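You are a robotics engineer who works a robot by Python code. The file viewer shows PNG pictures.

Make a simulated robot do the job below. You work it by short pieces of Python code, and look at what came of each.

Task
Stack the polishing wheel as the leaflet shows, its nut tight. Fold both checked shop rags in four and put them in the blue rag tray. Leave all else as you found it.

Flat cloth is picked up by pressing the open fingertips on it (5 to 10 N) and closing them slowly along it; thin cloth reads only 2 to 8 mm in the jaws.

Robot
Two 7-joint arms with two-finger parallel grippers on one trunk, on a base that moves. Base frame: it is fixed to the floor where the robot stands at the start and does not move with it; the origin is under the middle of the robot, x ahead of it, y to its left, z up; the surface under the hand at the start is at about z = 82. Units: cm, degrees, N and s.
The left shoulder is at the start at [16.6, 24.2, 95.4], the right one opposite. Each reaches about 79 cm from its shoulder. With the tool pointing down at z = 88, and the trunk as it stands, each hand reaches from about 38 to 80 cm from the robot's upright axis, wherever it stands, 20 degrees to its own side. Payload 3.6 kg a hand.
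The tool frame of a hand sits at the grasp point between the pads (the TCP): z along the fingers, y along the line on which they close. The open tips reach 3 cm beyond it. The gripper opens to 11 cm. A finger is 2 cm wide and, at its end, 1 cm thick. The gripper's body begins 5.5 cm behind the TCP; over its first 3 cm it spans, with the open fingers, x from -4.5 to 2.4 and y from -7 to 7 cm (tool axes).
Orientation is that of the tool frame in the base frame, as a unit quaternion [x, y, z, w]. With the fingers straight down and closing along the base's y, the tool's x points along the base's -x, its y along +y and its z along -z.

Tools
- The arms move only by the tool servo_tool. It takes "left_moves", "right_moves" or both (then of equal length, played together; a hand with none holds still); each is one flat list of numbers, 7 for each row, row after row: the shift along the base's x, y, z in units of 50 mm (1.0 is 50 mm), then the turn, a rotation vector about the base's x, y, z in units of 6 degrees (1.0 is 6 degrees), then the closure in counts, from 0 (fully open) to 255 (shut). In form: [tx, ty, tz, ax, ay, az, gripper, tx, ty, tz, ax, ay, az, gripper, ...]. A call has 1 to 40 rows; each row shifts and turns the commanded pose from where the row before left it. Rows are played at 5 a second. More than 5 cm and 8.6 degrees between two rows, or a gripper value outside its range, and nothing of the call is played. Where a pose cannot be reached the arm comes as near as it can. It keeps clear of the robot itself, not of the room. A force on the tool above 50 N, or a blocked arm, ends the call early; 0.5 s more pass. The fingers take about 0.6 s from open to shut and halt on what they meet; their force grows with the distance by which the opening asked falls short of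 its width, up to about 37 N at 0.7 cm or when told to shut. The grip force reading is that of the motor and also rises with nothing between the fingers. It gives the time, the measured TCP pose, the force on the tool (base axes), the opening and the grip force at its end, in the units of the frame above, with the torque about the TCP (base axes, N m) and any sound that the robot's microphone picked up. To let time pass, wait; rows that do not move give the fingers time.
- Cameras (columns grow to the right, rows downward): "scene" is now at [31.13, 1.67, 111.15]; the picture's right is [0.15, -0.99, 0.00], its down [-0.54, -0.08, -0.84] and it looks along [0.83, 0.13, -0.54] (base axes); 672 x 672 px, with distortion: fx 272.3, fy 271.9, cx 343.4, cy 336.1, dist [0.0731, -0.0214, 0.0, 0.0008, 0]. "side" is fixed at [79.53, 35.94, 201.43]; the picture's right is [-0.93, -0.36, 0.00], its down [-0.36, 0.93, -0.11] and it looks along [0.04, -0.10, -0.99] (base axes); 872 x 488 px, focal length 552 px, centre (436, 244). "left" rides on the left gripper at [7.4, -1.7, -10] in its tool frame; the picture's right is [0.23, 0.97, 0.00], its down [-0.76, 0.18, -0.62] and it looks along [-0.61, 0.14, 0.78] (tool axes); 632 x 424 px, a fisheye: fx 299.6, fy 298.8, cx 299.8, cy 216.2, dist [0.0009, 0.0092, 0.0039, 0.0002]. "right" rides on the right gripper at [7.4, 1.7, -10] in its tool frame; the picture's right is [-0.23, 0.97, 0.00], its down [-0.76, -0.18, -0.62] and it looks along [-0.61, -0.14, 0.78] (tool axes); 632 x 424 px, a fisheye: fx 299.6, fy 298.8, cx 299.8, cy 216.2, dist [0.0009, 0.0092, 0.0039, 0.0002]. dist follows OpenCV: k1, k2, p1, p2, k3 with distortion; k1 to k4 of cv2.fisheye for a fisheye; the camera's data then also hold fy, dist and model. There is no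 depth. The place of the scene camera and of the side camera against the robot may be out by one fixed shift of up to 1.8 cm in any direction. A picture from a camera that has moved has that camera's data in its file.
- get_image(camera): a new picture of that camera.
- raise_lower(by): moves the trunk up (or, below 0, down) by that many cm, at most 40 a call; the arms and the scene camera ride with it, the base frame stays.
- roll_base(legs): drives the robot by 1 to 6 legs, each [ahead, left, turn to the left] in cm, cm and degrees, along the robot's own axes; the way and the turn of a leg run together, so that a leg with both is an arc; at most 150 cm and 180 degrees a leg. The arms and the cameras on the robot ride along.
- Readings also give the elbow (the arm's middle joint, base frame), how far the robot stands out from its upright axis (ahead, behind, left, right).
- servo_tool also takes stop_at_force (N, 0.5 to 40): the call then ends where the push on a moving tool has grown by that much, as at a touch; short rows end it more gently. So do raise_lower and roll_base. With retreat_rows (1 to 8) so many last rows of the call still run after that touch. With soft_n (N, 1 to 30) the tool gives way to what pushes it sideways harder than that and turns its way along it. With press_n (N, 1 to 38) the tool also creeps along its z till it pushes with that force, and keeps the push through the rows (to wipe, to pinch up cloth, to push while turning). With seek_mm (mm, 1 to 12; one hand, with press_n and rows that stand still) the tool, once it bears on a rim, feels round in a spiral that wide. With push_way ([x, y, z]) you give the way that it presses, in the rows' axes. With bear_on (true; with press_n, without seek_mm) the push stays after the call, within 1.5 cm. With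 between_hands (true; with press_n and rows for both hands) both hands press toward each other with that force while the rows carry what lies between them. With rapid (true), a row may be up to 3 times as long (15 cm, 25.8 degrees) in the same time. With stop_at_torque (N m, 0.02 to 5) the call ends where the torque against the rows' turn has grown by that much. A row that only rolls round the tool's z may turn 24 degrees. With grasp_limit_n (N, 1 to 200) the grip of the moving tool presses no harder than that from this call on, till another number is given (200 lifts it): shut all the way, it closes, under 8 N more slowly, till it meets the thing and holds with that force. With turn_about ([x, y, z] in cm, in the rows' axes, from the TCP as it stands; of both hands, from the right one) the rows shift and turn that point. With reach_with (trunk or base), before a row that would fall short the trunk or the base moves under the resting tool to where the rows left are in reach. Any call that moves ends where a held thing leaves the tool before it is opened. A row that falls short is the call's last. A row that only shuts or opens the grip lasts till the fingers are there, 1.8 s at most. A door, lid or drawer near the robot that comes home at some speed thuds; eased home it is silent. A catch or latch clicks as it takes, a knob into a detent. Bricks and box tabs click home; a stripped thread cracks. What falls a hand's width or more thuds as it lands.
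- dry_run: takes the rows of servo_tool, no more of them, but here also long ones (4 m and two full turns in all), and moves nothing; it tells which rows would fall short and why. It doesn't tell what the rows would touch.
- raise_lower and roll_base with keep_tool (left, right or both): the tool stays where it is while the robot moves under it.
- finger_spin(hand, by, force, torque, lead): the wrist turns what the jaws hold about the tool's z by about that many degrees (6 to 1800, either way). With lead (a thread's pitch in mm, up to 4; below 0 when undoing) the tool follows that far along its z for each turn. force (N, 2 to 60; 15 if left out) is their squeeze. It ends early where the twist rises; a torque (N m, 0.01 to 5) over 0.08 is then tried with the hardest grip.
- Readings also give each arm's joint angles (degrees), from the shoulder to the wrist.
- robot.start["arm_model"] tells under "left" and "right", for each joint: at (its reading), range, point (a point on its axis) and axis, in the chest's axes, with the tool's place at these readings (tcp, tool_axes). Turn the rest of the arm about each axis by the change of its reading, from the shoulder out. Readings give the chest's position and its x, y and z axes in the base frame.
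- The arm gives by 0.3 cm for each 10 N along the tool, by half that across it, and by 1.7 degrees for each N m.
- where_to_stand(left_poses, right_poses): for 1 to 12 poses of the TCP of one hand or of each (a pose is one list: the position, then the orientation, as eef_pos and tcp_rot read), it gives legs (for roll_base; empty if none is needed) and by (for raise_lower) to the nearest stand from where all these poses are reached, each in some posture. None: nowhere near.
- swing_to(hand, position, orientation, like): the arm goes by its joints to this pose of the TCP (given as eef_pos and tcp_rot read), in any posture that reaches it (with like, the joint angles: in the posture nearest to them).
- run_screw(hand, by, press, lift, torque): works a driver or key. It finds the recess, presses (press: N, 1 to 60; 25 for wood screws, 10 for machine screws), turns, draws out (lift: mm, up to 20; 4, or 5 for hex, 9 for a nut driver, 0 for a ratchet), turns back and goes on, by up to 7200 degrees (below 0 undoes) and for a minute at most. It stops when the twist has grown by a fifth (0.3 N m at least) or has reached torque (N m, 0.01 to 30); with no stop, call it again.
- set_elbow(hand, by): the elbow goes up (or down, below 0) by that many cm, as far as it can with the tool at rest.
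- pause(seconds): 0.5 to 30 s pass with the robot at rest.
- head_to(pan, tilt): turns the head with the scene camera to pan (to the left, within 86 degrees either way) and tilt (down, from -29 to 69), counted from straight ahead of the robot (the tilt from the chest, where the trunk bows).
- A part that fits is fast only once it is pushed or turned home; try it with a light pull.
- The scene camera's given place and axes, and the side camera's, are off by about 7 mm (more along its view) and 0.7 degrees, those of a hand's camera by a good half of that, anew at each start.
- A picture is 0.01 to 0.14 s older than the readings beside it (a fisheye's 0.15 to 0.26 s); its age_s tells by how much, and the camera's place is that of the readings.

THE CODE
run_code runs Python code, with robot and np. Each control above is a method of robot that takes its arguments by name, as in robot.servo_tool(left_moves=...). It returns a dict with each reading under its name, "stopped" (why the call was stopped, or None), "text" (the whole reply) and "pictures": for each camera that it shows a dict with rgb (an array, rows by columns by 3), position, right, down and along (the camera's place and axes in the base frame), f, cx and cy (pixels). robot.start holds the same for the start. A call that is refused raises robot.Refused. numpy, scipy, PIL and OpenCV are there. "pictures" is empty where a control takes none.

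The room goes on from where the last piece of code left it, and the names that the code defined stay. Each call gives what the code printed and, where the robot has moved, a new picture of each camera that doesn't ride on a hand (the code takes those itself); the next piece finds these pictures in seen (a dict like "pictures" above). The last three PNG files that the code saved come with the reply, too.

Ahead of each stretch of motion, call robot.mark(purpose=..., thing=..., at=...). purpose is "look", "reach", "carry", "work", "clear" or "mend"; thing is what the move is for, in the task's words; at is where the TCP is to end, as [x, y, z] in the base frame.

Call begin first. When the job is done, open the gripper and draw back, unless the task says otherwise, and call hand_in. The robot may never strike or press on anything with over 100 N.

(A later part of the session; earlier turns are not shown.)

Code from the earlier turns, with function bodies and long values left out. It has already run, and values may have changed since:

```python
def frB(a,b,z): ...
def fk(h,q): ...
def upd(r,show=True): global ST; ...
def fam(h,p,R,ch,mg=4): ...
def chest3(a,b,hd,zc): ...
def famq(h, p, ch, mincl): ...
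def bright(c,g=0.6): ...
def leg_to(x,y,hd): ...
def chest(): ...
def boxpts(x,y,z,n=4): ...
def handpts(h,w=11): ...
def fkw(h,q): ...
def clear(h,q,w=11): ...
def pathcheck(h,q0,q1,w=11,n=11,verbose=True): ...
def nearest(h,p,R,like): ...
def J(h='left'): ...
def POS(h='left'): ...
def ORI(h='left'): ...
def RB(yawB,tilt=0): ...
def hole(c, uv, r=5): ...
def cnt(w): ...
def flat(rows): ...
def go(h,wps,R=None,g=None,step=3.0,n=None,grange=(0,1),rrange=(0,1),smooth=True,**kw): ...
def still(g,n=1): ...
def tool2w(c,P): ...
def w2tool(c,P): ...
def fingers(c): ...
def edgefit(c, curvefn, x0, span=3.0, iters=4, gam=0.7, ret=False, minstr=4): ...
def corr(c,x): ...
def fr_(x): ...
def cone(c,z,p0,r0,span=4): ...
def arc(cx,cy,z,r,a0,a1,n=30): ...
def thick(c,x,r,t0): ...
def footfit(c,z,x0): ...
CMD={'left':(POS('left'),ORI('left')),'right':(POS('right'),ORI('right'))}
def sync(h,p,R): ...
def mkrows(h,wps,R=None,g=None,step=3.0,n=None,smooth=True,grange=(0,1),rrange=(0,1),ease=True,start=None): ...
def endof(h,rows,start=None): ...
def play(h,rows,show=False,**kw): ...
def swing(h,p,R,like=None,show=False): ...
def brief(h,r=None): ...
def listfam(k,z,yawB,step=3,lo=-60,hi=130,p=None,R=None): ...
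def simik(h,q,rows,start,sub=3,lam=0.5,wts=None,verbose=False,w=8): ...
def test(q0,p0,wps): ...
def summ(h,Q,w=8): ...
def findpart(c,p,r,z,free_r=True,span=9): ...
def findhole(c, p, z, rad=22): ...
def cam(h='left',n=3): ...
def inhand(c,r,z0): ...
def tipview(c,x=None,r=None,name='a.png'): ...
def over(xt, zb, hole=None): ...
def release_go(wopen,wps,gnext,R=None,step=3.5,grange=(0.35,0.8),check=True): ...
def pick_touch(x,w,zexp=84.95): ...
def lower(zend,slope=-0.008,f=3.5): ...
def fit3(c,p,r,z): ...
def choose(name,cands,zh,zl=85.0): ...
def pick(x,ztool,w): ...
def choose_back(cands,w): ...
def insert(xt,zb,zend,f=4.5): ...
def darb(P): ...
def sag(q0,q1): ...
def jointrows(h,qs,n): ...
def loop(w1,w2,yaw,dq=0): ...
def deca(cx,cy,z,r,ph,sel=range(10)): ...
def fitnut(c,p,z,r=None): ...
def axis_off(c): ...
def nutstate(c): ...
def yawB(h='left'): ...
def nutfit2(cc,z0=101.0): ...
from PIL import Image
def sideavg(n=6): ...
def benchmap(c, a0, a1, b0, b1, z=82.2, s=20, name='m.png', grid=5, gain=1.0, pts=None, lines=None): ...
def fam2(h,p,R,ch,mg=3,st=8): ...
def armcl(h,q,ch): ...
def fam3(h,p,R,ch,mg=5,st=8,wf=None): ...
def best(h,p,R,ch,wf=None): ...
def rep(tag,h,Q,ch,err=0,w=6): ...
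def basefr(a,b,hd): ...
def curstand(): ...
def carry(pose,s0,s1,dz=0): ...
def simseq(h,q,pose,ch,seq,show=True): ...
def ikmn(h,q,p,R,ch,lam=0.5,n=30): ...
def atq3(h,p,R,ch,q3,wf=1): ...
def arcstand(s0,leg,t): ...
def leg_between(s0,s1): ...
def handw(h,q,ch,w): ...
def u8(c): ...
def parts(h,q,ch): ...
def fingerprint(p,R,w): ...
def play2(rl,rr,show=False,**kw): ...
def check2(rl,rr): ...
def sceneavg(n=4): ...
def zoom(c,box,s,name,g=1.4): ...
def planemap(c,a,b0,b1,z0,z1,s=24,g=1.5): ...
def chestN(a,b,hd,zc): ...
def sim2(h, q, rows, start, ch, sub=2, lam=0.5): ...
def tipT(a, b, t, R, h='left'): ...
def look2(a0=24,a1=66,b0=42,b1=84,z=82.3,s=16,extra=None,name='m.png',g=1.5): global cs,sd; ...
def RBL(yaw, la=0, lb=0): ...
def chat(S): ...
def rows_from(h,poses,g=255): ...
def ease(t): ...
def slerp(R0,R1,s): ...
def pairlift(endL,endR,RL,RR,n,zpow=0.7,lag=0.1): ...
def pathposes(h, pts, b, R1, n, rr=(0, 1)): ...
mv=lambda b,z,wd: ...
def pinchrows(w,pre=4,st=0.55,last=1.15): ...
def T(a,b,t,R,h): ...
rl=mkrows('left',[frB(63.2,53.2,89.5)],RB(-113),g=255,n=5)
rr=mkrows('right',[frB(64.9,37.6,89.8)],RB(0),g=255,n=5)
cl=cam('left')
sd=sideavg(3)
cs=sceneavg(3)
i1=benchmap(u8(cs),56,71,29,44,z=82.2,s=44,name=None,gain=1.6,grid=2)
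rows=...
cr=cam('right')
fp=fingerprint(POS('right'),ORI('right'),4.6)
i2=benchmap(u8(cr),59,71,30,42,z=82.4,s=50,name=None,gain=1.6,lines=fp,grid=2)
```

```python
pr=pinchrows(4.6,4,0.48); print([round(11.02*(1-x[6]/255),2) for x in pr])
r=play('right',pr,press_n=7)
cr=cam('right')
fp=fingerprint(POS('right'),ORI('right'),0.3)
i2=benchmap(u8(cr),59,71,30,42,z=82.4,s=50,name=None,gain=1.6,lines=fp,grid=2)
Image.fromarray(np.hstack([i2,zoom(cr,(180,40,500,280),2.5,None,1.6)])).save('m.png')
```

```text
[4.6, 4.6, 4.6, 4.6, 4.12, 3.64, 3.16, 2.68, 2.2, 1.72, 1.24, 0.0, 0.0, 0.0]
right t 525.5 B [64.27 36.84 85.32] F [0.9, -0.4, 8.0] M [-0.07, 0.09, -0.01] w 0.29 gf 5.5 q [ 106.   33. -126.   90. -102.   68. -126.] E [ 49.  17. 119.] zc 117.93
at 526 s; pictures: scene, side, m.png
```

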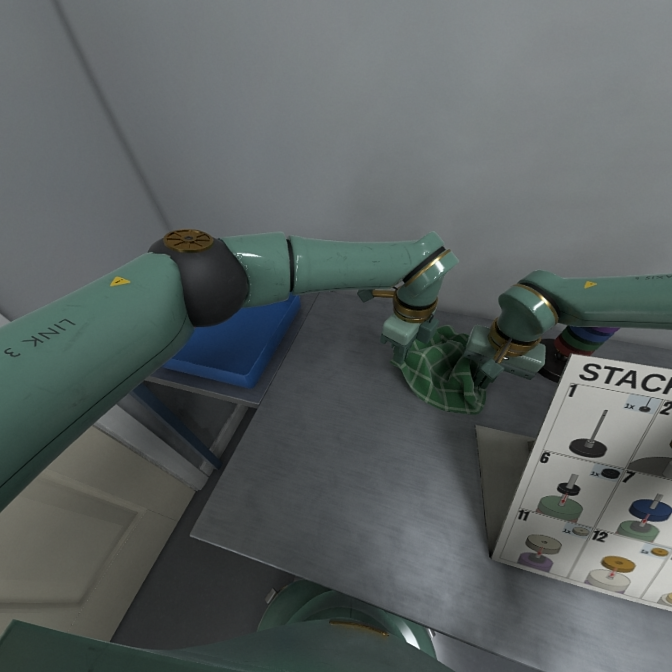

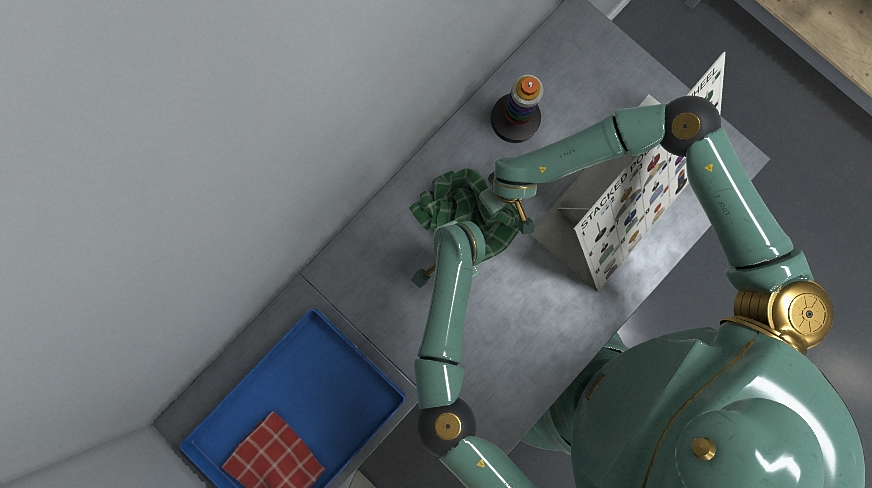

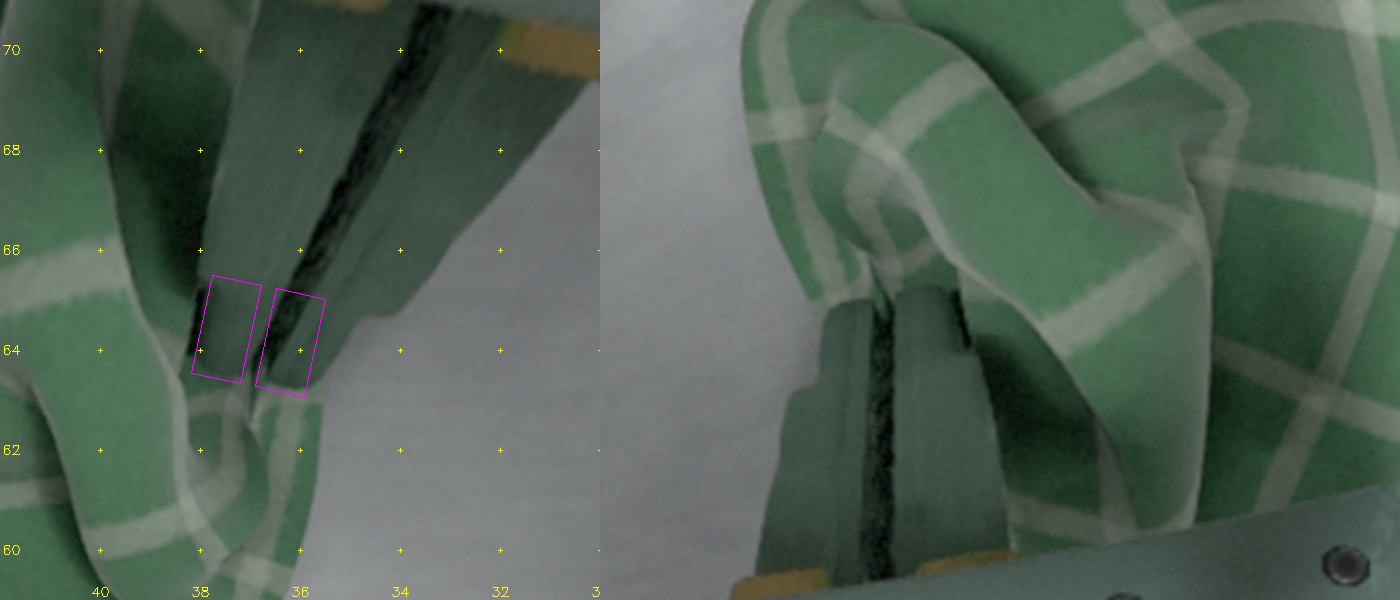

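```python
print(r['text'].split('\n')[-3:], r['stopped'])
CMD['right']=(POS('right'),ORI('right'))
r=upd(robot.pause(seconds=0.6),False); brief('right',r)
```

```text
['chest position: [33.93, 42.66, 117.93]', 'chest axes: [[0.9547, -0.2546, -0.1543], [0.2577, 0.9662, 0.0], [0.1491, -0.0397, 0.988]]', 'head pan, tilt: [8.0, 47.9]'] None
right t 526.1 B [64.28 36.84 85.32] F [0.7, -0.4, 8.1] M [-0.05, 0.1, -0.01] w 0.29 gf 5.6 q [ 106.   33. -126.   90. -102.   68. -126.] E [ 49.  17. 119.] zc 117.93
at 526 s; pictures: scene, side
```

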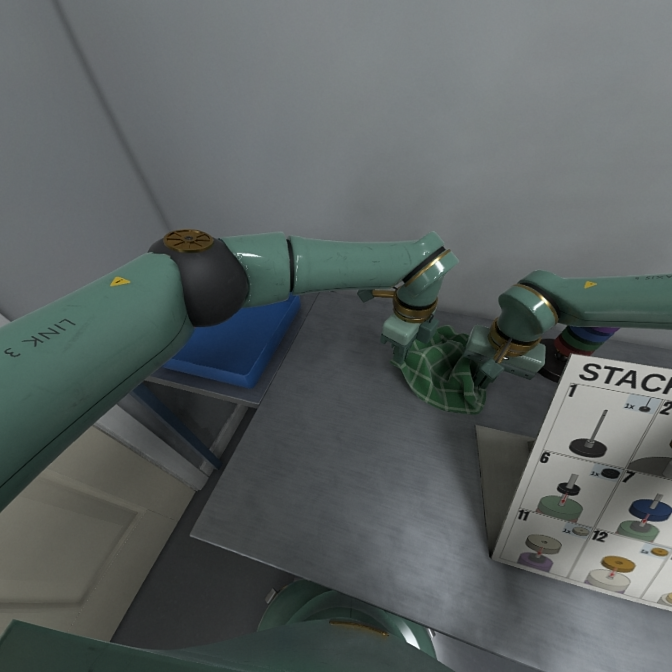

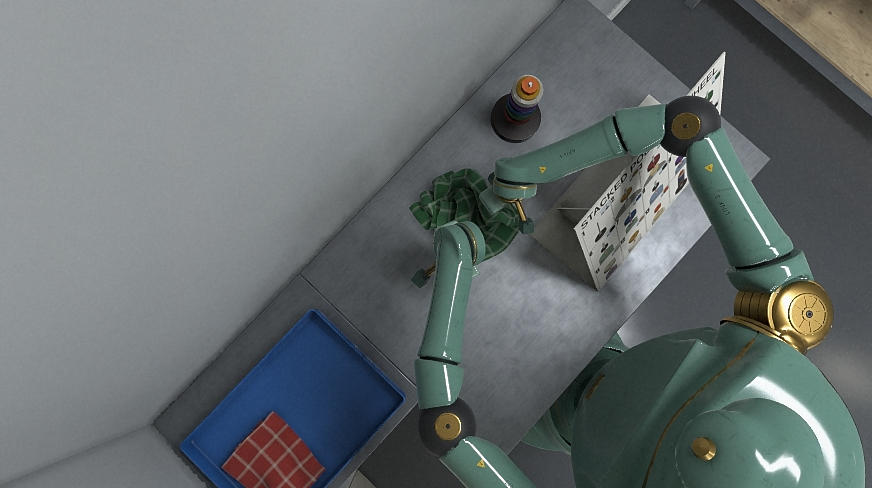

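```python
robot.mark(purpose='work',thing='green checked shop rag: lift by its corners and spread',at=[float(x) for x in frB(43,49.5,117)])
CMD['right']=(POS('right'),ORI('right'))
rr=mkrows('right',[frB(64.1,37.2,88.6)],RB(-18),g=255,n=4)
r=play('right',rr+still(255,1))
cr=cam('right'); cs=sceneavg(3)
Image.fromarray(np.hstack([zoom(cs,(380,300,520,420),5,None),zoom(cr,(180,40,500,280),2.5,None,1.6)])).save('m.png')
```

```text
right t 527.3 B [64.09 37.11 88.33] F [0.5, 0.4, -0.2] M [-0.06, 0.06, 0.0] w 0.29 gf 5.6 q [ 110.   34. -125.   93. -101.   72. -121.] E [ 49.  16. 121.] zc 117.91
at 527 s; pictures: scene, side, m.png
```

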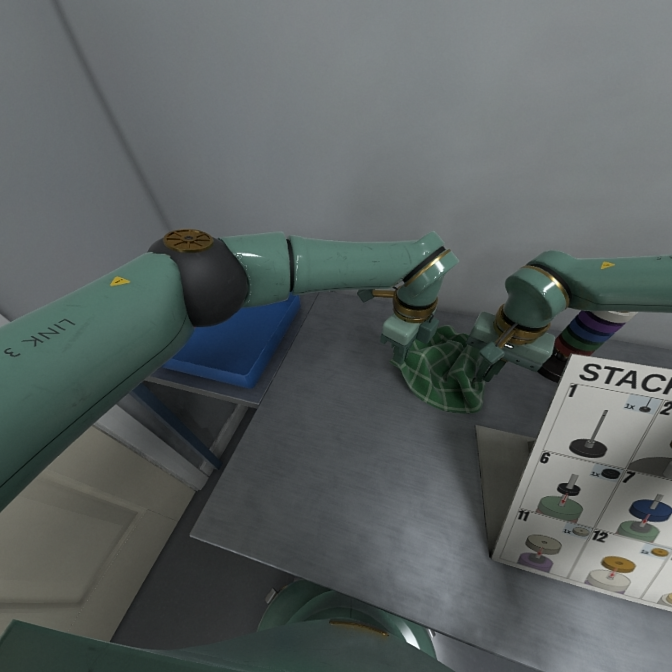

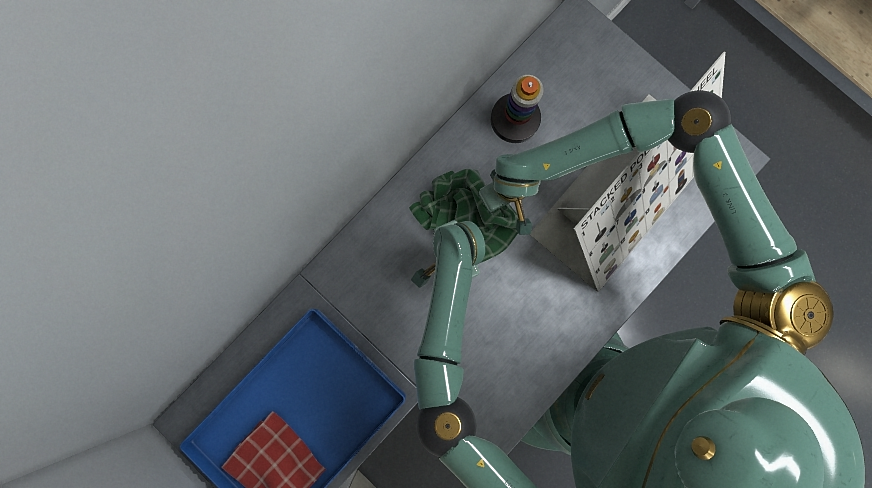

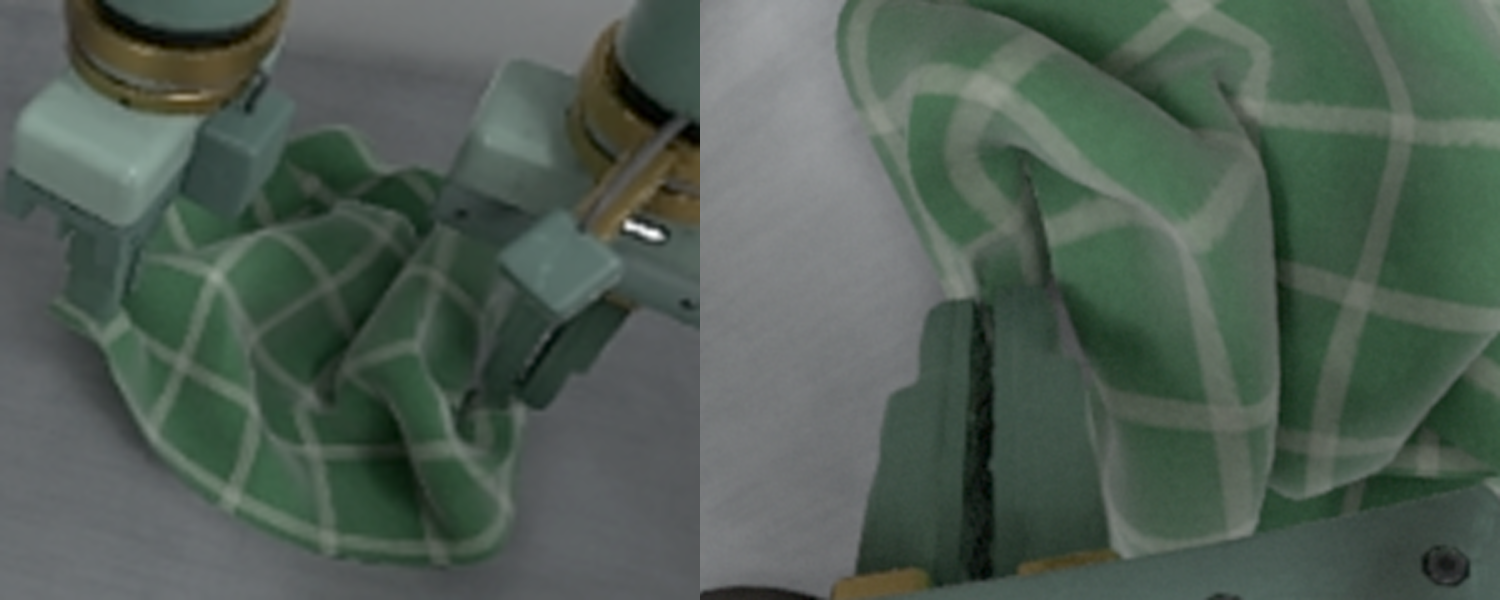

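```python
CMD['right']=(POS('right'),ORI('right')); CMD['left']=(POS('left'),ORI('left'))
RH=RBL(-90,0,0)
eLp=tipT(43,75.2,32,RH,'left'); eRp=tipT(43,49.8,32,RH,'right')
n=28
rl=mkrows('left',[frB(62,60,97),frB(57.5,69.5,107.5),frB(50,74.3,114.5),eLp],RH,g=255,n=n,rrange=(0,0.6))
rr=mkrows('right',[frB(62.5,41,96.5),frB(58,46.5,107.5),frB(50,49.5,114.8),eRp],RH,g=255,n=n,rrange=(0,0.65))
check2(rl,rr)
print([round(float(np.linalg.norm(endof('left',rl[:i])[0]-endof('right',rr[:i])[0])),1) for i in range(0,n+1,2)])
print(max(np.linalg.norm(x[3:6])*6 for x in rr), max(np.linalg.norm(x[:3])*5 for x in rl))
```

```text
chk        l q [ 129.   50.  -86.  123. -103.  126.  115.] E [ 31. 101. 129.] mg 21(j4) arm 14.6 hand 16.1 wall 14.6 arb 25.6 err 0.00
chk        r q [139.  25. -94. 117. -83. 103. -26.] E [ 44.  21. 137.] mg 23(j3) arm 5.8 hand 4.8 wall 16.0 arb 10.7 err 0.00
n 28 hand-hand min 4.1 end 11.1 elbow/leaflet min [13.  13.  10.3  9.8]
[16.2, 16.7, 17.4, 18.1, 18.9, 19.7, 20.7, 21.8, 22.8, 23.6, 24.3, 24.8, 25.1, 25.3, 25.4]
4.934150033601505 1.9695453082160954
at 527 s; pictures: none, as the robot has not moved
```

```python
r=play2(rl+still(255,3),rr+still(255,3))
cl=cam('left'); cr=cam('right'); cs=sceneavg(3); sd=sideavg(3)
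Image.fromarray(np.hstack([zoom(cl,(0,0,632,424),1.2,None),zoom(cr,(0,0,632,424),1.2,None)])).save('r.png')
Image.fromarray(planemap(cs,43,42,82,80,118,22)).save('m.png')
```

```text
left t 533.7 B [ 43.    75.29 116.92] F [-0.4, -0.4, 0.8] M [0.05, -0.03, 0.01] w 0.76 gf 32.1 q [ 128.   50.  -86.  123. -104.  127.  116.] E [ 31. 101. 129.] zc 118.03
right t 533.7 B [ 43.05  49.81 117.27] F [0.5, 0.6, -0.1] M [-0.07, 0.06, 0.01] w 0.29 gf 5.2 q [141.  25. -96. 118. -81. 101. -26.] E [ 44.  21. 137.] zc 118.03
at 535 s; pictures: scene, side, r.png, m.png
```

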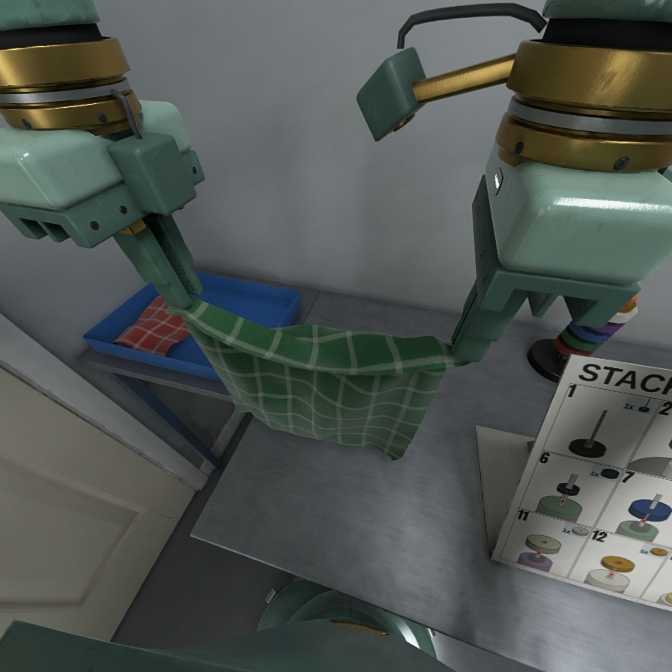

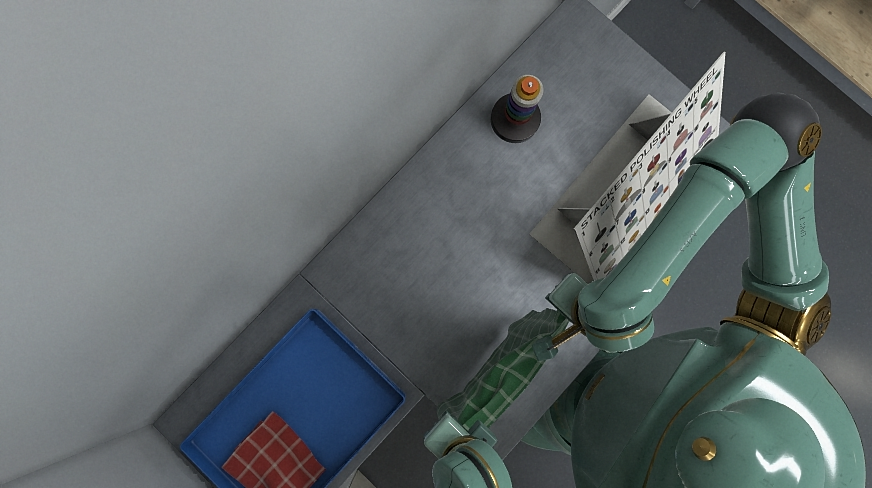

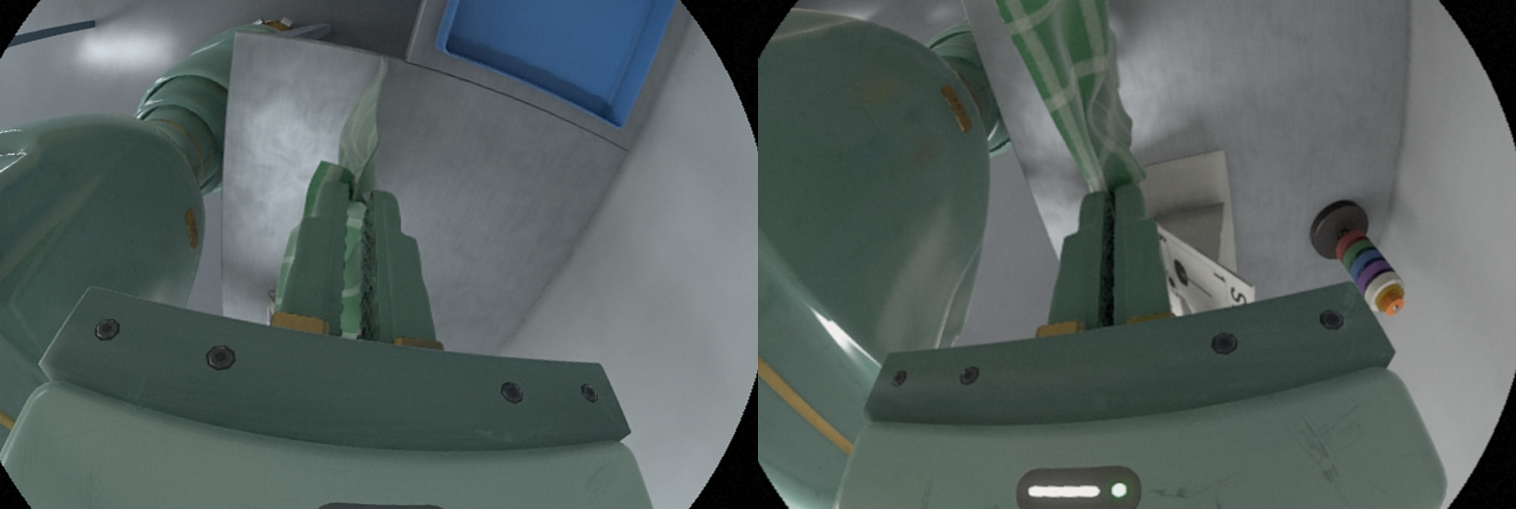

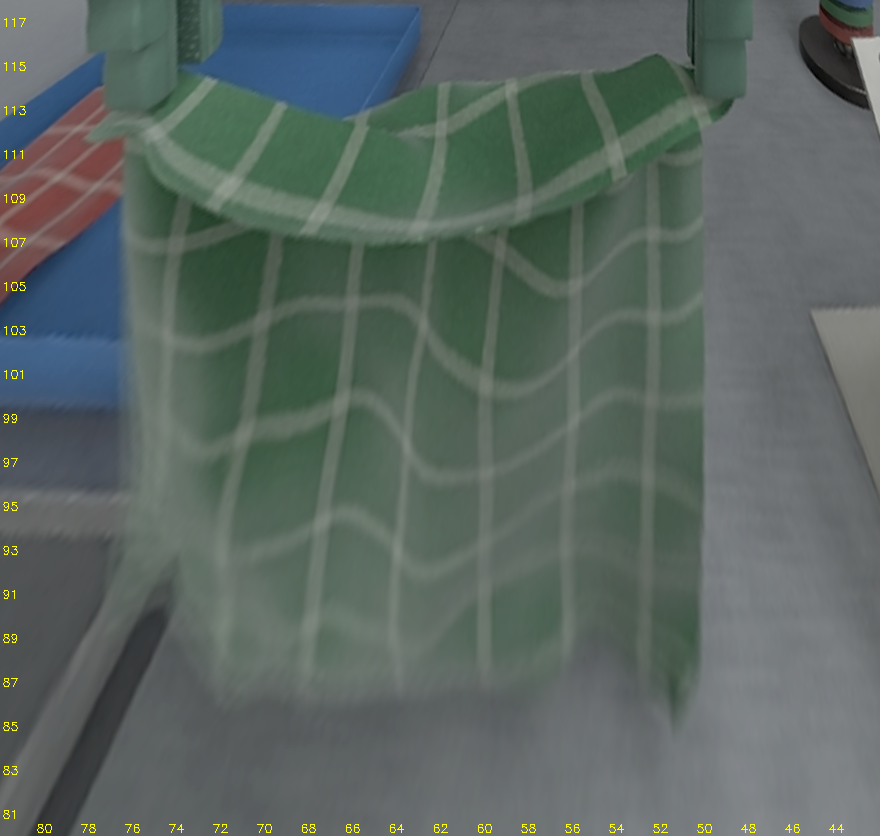

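```python
CMD['right']=(POS('right'),ORI('right')); CMD['left']=(POS('left'),ORI('left'))
pts=[(43.8,29.6),(46.3,28.0),(51,26.2),(57,22.8),(62.5,18.8),(67,15)]
n=26
PL=pathposes('left',pts,75.5,RB(-90),n); PR=pathposes('right',pts,49.5,RB(-90),n)
rl=rows_from('left',PL); rr=rows_from('right',PR)
check2(rl,rr)
print([round(float(np.linalg.norm(a[0]-b[0])),1) for a,b in zip(PL,PR)][::3])
Image.fromarray(np.hstack([zoom(cs,(410,320,490,400),7,None,1.6),zoom(cr,(240,100,352,212),5,None,1.6)])).save('m.png')
```

```text
chk        l q [ 105.   25.  -99.   71. -115.  104.   95.] E [ 42.  91. 120.] mg 20(j4) arm 36.2 hand 33.9 wall 11.3 arb 47.9 err 0.00
chk        r q [ 116.   15. -116.   76.  -94.   89.  -56.] E [ 51.  26. 126.] mg 24(j4) arm 11.3 hand 10.0 wall 11.3 arb 22.6 err 0.00
n 26 hand-hand min 11.4 end 11.6 elbow/leaflet min [16.8 17.4 17.2 17.6]
[25.7, 26.0, 26.0, 26.0, 26.0, 26.0, 26.0, 26.0, 26.0]
at 535 s; pictures: m.png
```

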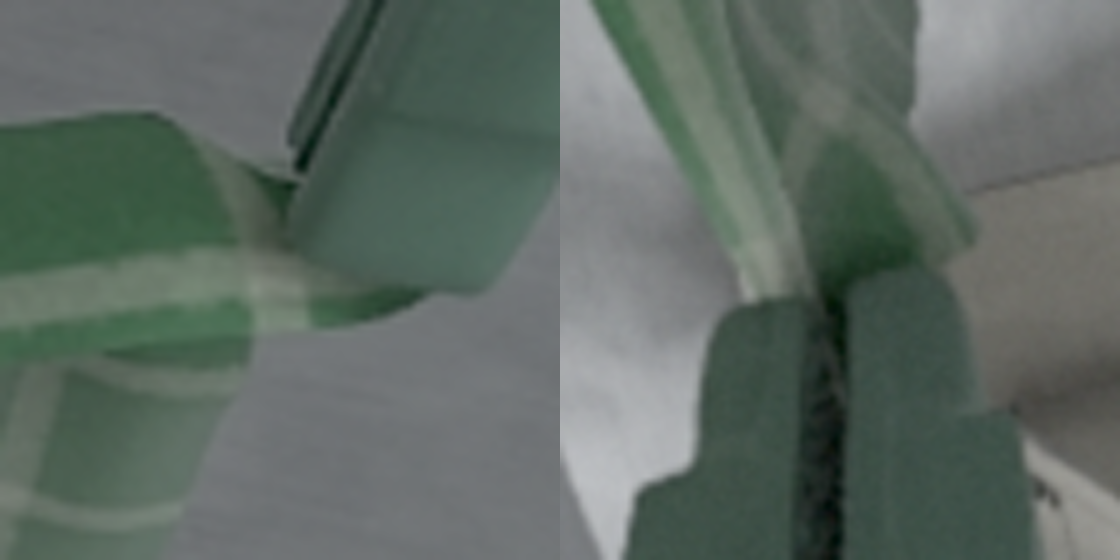

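```python
robot.mark(purpose='work',thing='green checked shop rag: first fold, lay the lower half',at=[float(x) for x in tipT(67,75.4,15,RB(-90),'left')])
PL=pathposes('left',pts,75.4,RB(-90),n); PR=pathposes('right',pts,49.65,RB(-90),n)
rl=rows_from('left',PL); rr=rows_from('right',PR)
r=play2(rl+still(255,2),rr+still(255,2))
look2(42,78,42,84,z=82.2,s=18)
cl=cam('left'); cr=cam('right')
Image.fromarray(np.hstack([zoom(cl,(0,0,632,424),1.2,None),zoom(cr,(0,0,632,424),1.2,None)])).save('r.png')
```

```text
left t 540.9 B [67.04 75.39 99.91] F [-0.5, -0.3, 0.8] M [0.03, -0.05, 0.01] w 0.76 gf 31.8 q [ 105.   25.  -98.   71. -116.  105.   95.] E [ 42.  91. 120.] zc 117.94
right t 540.9 B [ 66.98  49.67 100.23] F [0.4, 0.6, -0.2] M [-0.06, 0.05, 0.01] w 0.29 gf 4.8 q [ 116.   15. -116.   75.  -94.   89.  -56.] E [ 51.  27. 126.] zc 117.94
at 541 s; pictures: scene, side, m.png, r.png
```

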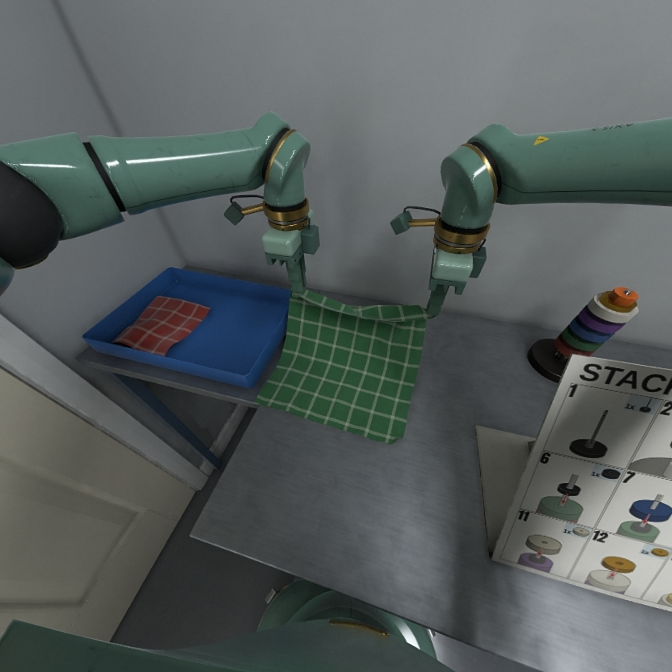

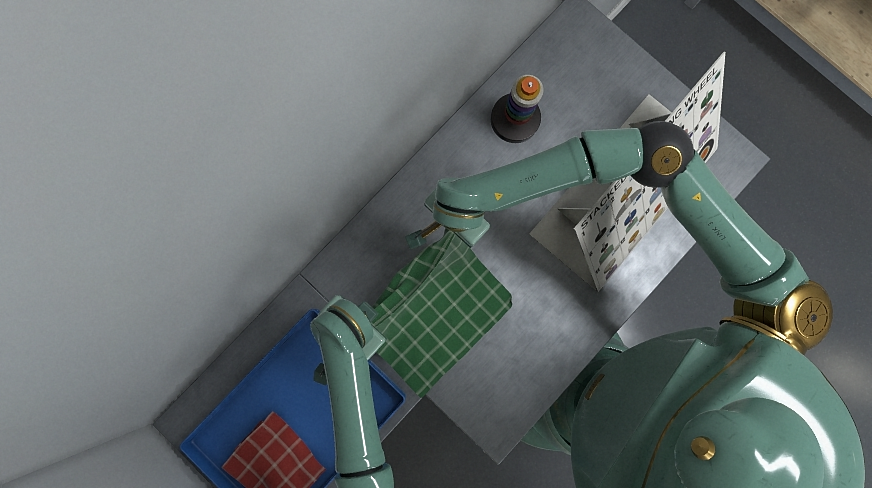

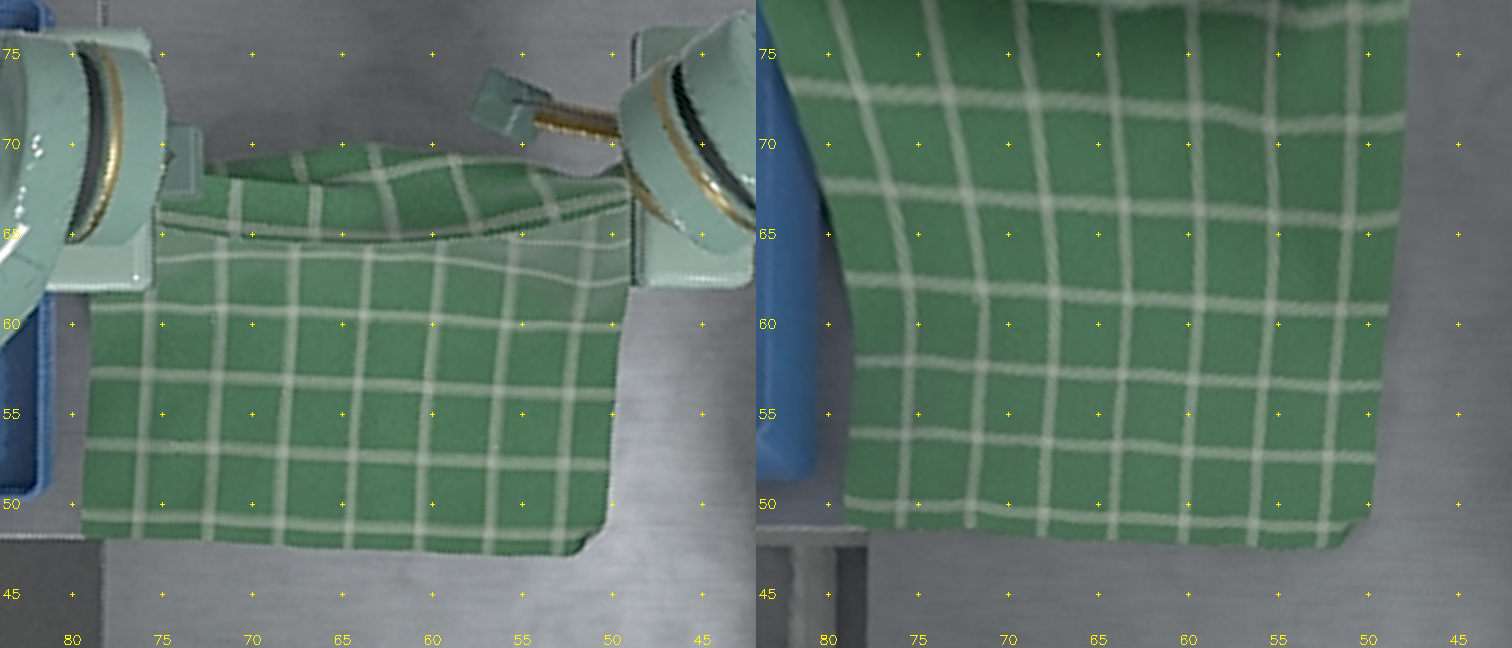

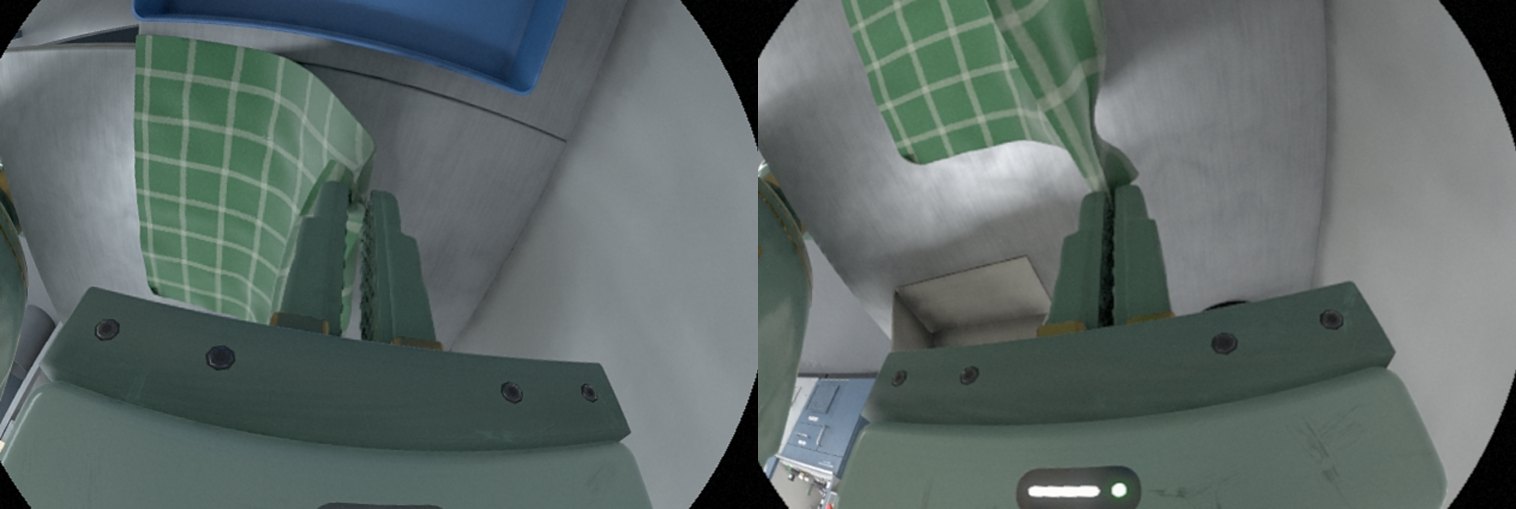

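```python
CMD['right']=(POS('right'),ORI('right')); CMD['left']=(POS('left'),ORI('left'))
ch=chest()
for lb,la in((0,0),(10,0),(15,0),(20,0),(20,10),(15,10),(25,0)):
    RRf=RBL(-92.5,la,lb)
    PR=pathposes('right',[(63.5,50.2,14.0),(58,51,11.6),(53,51.6,8.3),(49.3,51.9,5),(49.3,51.9,0.5)],0,RRf,20)
    Q,_,e=sim2('right',J('right'),rows_from('right',PR),CMD['right'],ch); rep('lb%d la%d'%(lb,la),'right',Q,ch,e); print('   ',parts('right',Q[-1],ch))
```

```text
lb0 la0    r q [ 104.   15. -121.  110. -115.   72.   -5.] E [ 52.  27. 119.] mg 26(j3) arm 0.3 hand 9.5 wall 12.0 arb 23.0 err 0.00
    [10.7 10.8  6.6  4.3]
lb10 la0   r q [ 106.    6. -122.  104. -111.   80.   -9.] E [ 52.  31. 120.] mg 25(j3) arm 2.8 hand 11.0 wall 12.0 arb 23.1 err 0.00
    [11.5 11.6  7.3  6.8]
lb15 la0   r q [ 106.    2. -123.  100. -109.   84.  -11.] E [ 51.  33. 120.] mg 24(j3) arm 3.5 hand 11.5 wall 12.0 arb 23.1 err 0.00
    [11.5 11.7  8.   7.9]
lb20 la0   r q [ 106.   -2. -124.   96. -108.   89.  -14.] E [ 51.  36. 120.] mg 21(j2) arm 4.2 hand 11.9 wall 12.0 arb 23.1 err 0.00
    [11.4 11.5  8.7  8.9]
lb20 la10  r q [ 104.   -1. -123.   88. -100.   92.  -27.] E [ 51.  35. 119.] mg 22(j2) arm 3.5 hand 12.1 wall 11.9 arb 23.1 err 0.00
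    [10.3 10.4  8.   8.4]
lb15 la10  r q [ 104.    3. -122.   92. -100.   87.  -24.] E [ 51.  33. 119.] mg 25(j3) arm 3.1 hand 11.8 wall 11.9 arb 23.1 err 0.00
    [10.4 10.5  7.6  7.6]
lb25 la0   r q [ 105.   -5. -125.   92. -107.   94.  -18.] E [ 50.  38. 119.] mg 18(j2) arm 4.8 hand 12.1 wall 12.0 arb 23.1 err 0.00
    [11.1 11.1  9.3  9.9]
at 541 s; pictures: none, as the robot has not moved
```

```python
robot.mark(purpose='work',thing='green checked shop rag: first fold, hem onto hem',at=[float(x) for x in tipT(50.7,77.4,0.5,RB(-92),'left')])
RRf=RBL(-92.5,0,17); RLf=RB(-92.5)
n=18
PL=pathposes('left',[(63.8,75.9,13.8),(58.5,76.6,11.4),(53,77.2,8.2)],0,RLf,n)
PR=pathposes('right',[(63.5,50.2,13.8),(57.7,50.95,11.4),(51.8,51.6,8.2)],0,RRf,n)
rl=rows_from('left',PL); rr=rows_from('right',PR); check2(rl,rr)
tip=lambda P:P[0]+3*P[1].as_matrix()[:,2]
print([round(float(np.linalg.norm(tip(a)-tip(b))),1) for a,b in zip(PL,PR)][::3])
r=play2(rl+still(255,2),rr+still(255,2))
look2(40,72,42,84,z=82.2,s=18)
cl=cam('left'); cr=cam('right')
Image.fromarray(np.hstack([zoom(cl,(0,0,632,424),1.2,None),zoom(cr,(0,0,632,424),1.2,None)])).save('r.png')
```

```text
chk        l q [  98.   46.  -99.  111. -124.   98.  116.] E [ 35. 100. 117.] mg 33(j4) arm 33.6 hand 34.9 wall 11.7 arb 47.8 err 0.00
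chk        r q [ 116.    4. -120.   99. -102.   92.  -21.] E [ 51.  33. 125.] mg 27(j2) arm 9.2 hand 12.2 wall 11.8 arb 23.0 err 0.00
n 18 hand-hand min 6.7 end 6.7 elbow/leaflet min [16.6 17.1 13.8 13.2]
[25.7, 25.7, 25.7, 25.7, 25.7, 25.6]
left t 545.2 B [53.01 77.16 93.07] F [-0.5, -0.4, 0.5] M [0.05, -0.06, 0.02] w 0.76 gf 31.7 q [  98.   46. -100.  111. -123.   97.  116.] E [ 36. 100. 117.] zc 117.97
right t 545.2 B [51.79 52.47 93.27] F [0.6, 0.7, -0.2] M [-0.08, 0.07, -0.01] w 0.29 gf 5.5 q [ 116.    4. -120.   99. -102.   92.  -21.] E [ 51.  33. 125.] zc 117.97
at 545 s; pictures: scene, side, m.png, r.png
```

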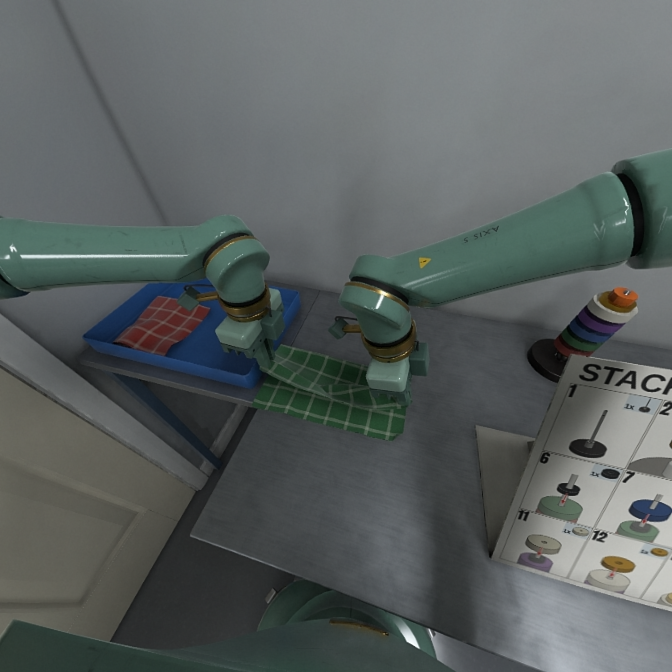

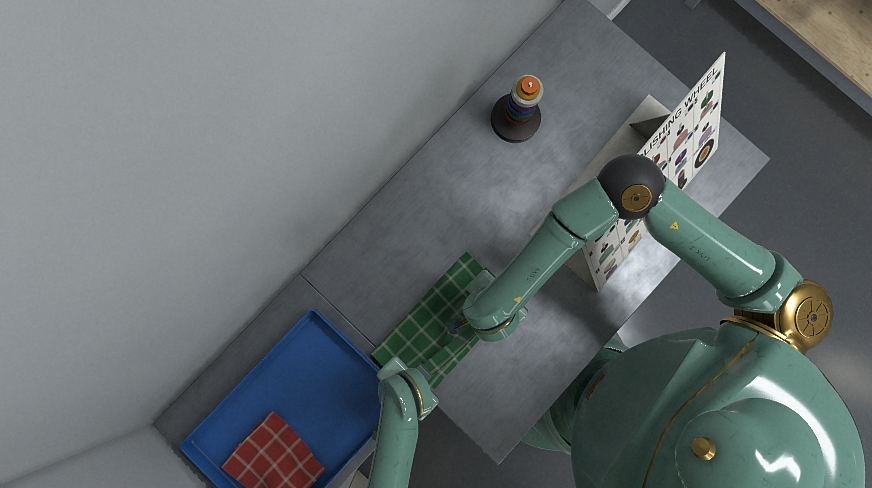

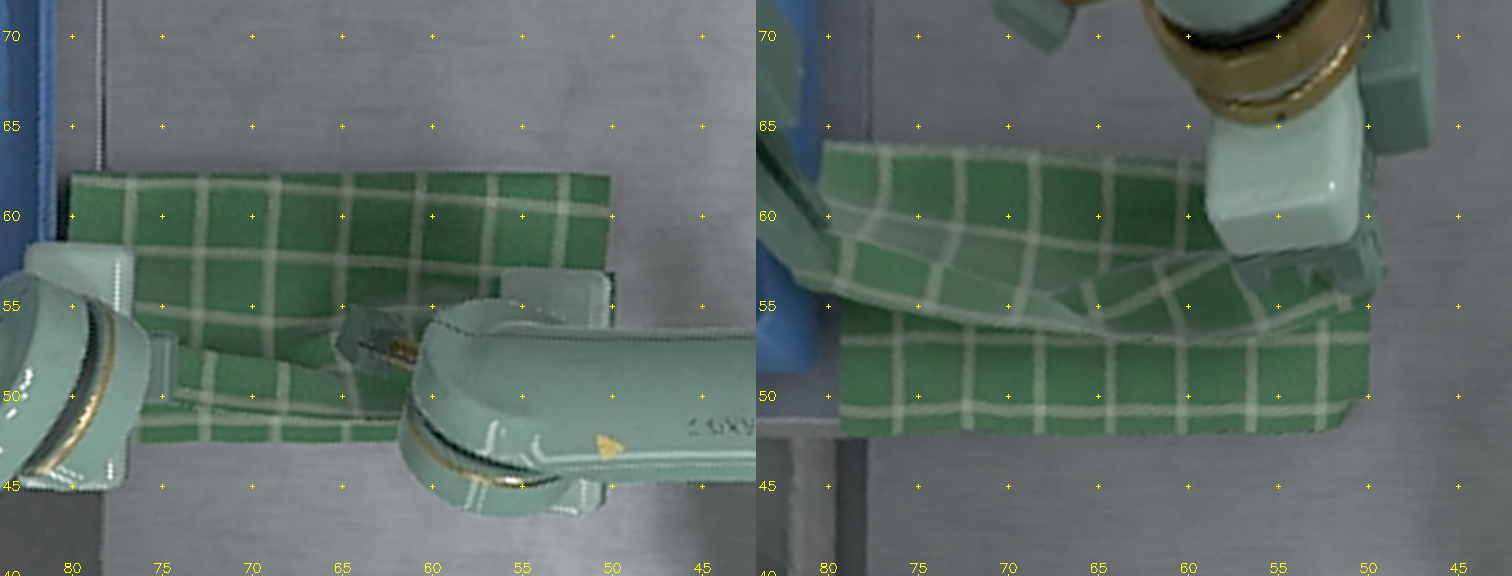

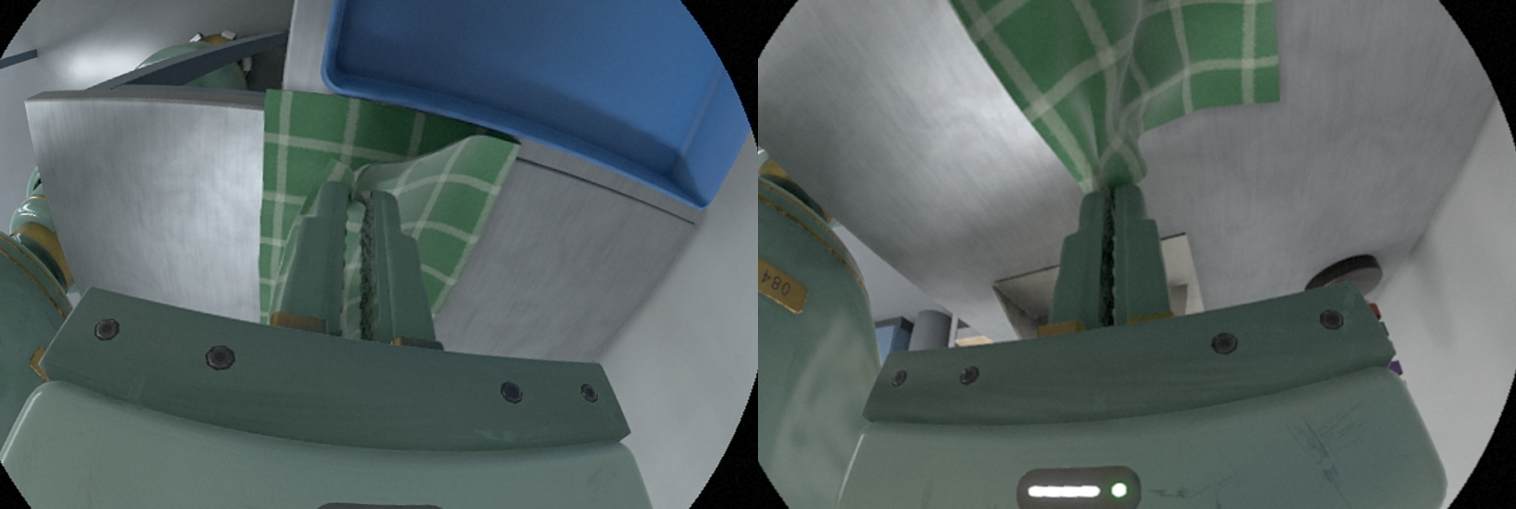

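```python
RRf=RBL(-90,0,17); RLf=RB(-90)
n=10
PL=pathposes('left',[(50.8,77.6,5.9),(49.9,77.7,3.2),(49.9,77.7,0.8)],0,RLf,n)
PR=pathposes('right',[(49.9,51.75,5.9),(49.3,51.8,3.2),(49.3,51.8,1.0)],0,RRf,n)
rl=rows_from('left',PL); rr=rows_from('right',PR); check2(rl,rr)
r=play2(rl+still(255,2),rr+still(255,2))
look2(40,72,42,84,z=82.4,s=18)
cl=cam('left'); cr=cam('right')
Image.fromarray(np.hstack([zoom(cl,(100,0,532,300),1.75,None),zoom(cr,(100,0,532,300),1.75,None)])).save('r.png')
```

```text
chk        l q [  89.   48. -102.  114. -131.   89.  125.] E [ 34. 101. 113.] mg 28(j4) arm 33.7 hand 35.2 wall 25.6 arb 52.6 err 0.00
chk        r q [ 106.    1. -123.   99. -109.   87.  -15.] E [ 51.  34. 120.] mg 24(j3) arm 4.0 hand 12.7 wall 26.8 arb 31.6 err 0.00
n 10 hand-hand min 6.7 end 6.9 elbow/leaflet min [11.8 11.9  8.5  8.5]
left t 548.0 B [49.89 77.62 85.65] F [-0.4, -0.3, 1.2] M [0.02, -0.06, 0.02] w 0.76 gf 32.3 q [  88.   48. -102.  114. -132.   90.  125.] E [ 34. 101. 113.] zc 117.97
right t 548.0 B [49.3  52.64 86.11] F [0.5, 0.6, 0.0] M [-0.07, 0.04, -0.01] w 0.29 gf 5.4 q [ 107.    1. -124.   99. -107.   85.  -15.] E [ 51.  34. 120.] zc 117.97
at 548 s; pictures: scene, side, m.png, r.png
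```

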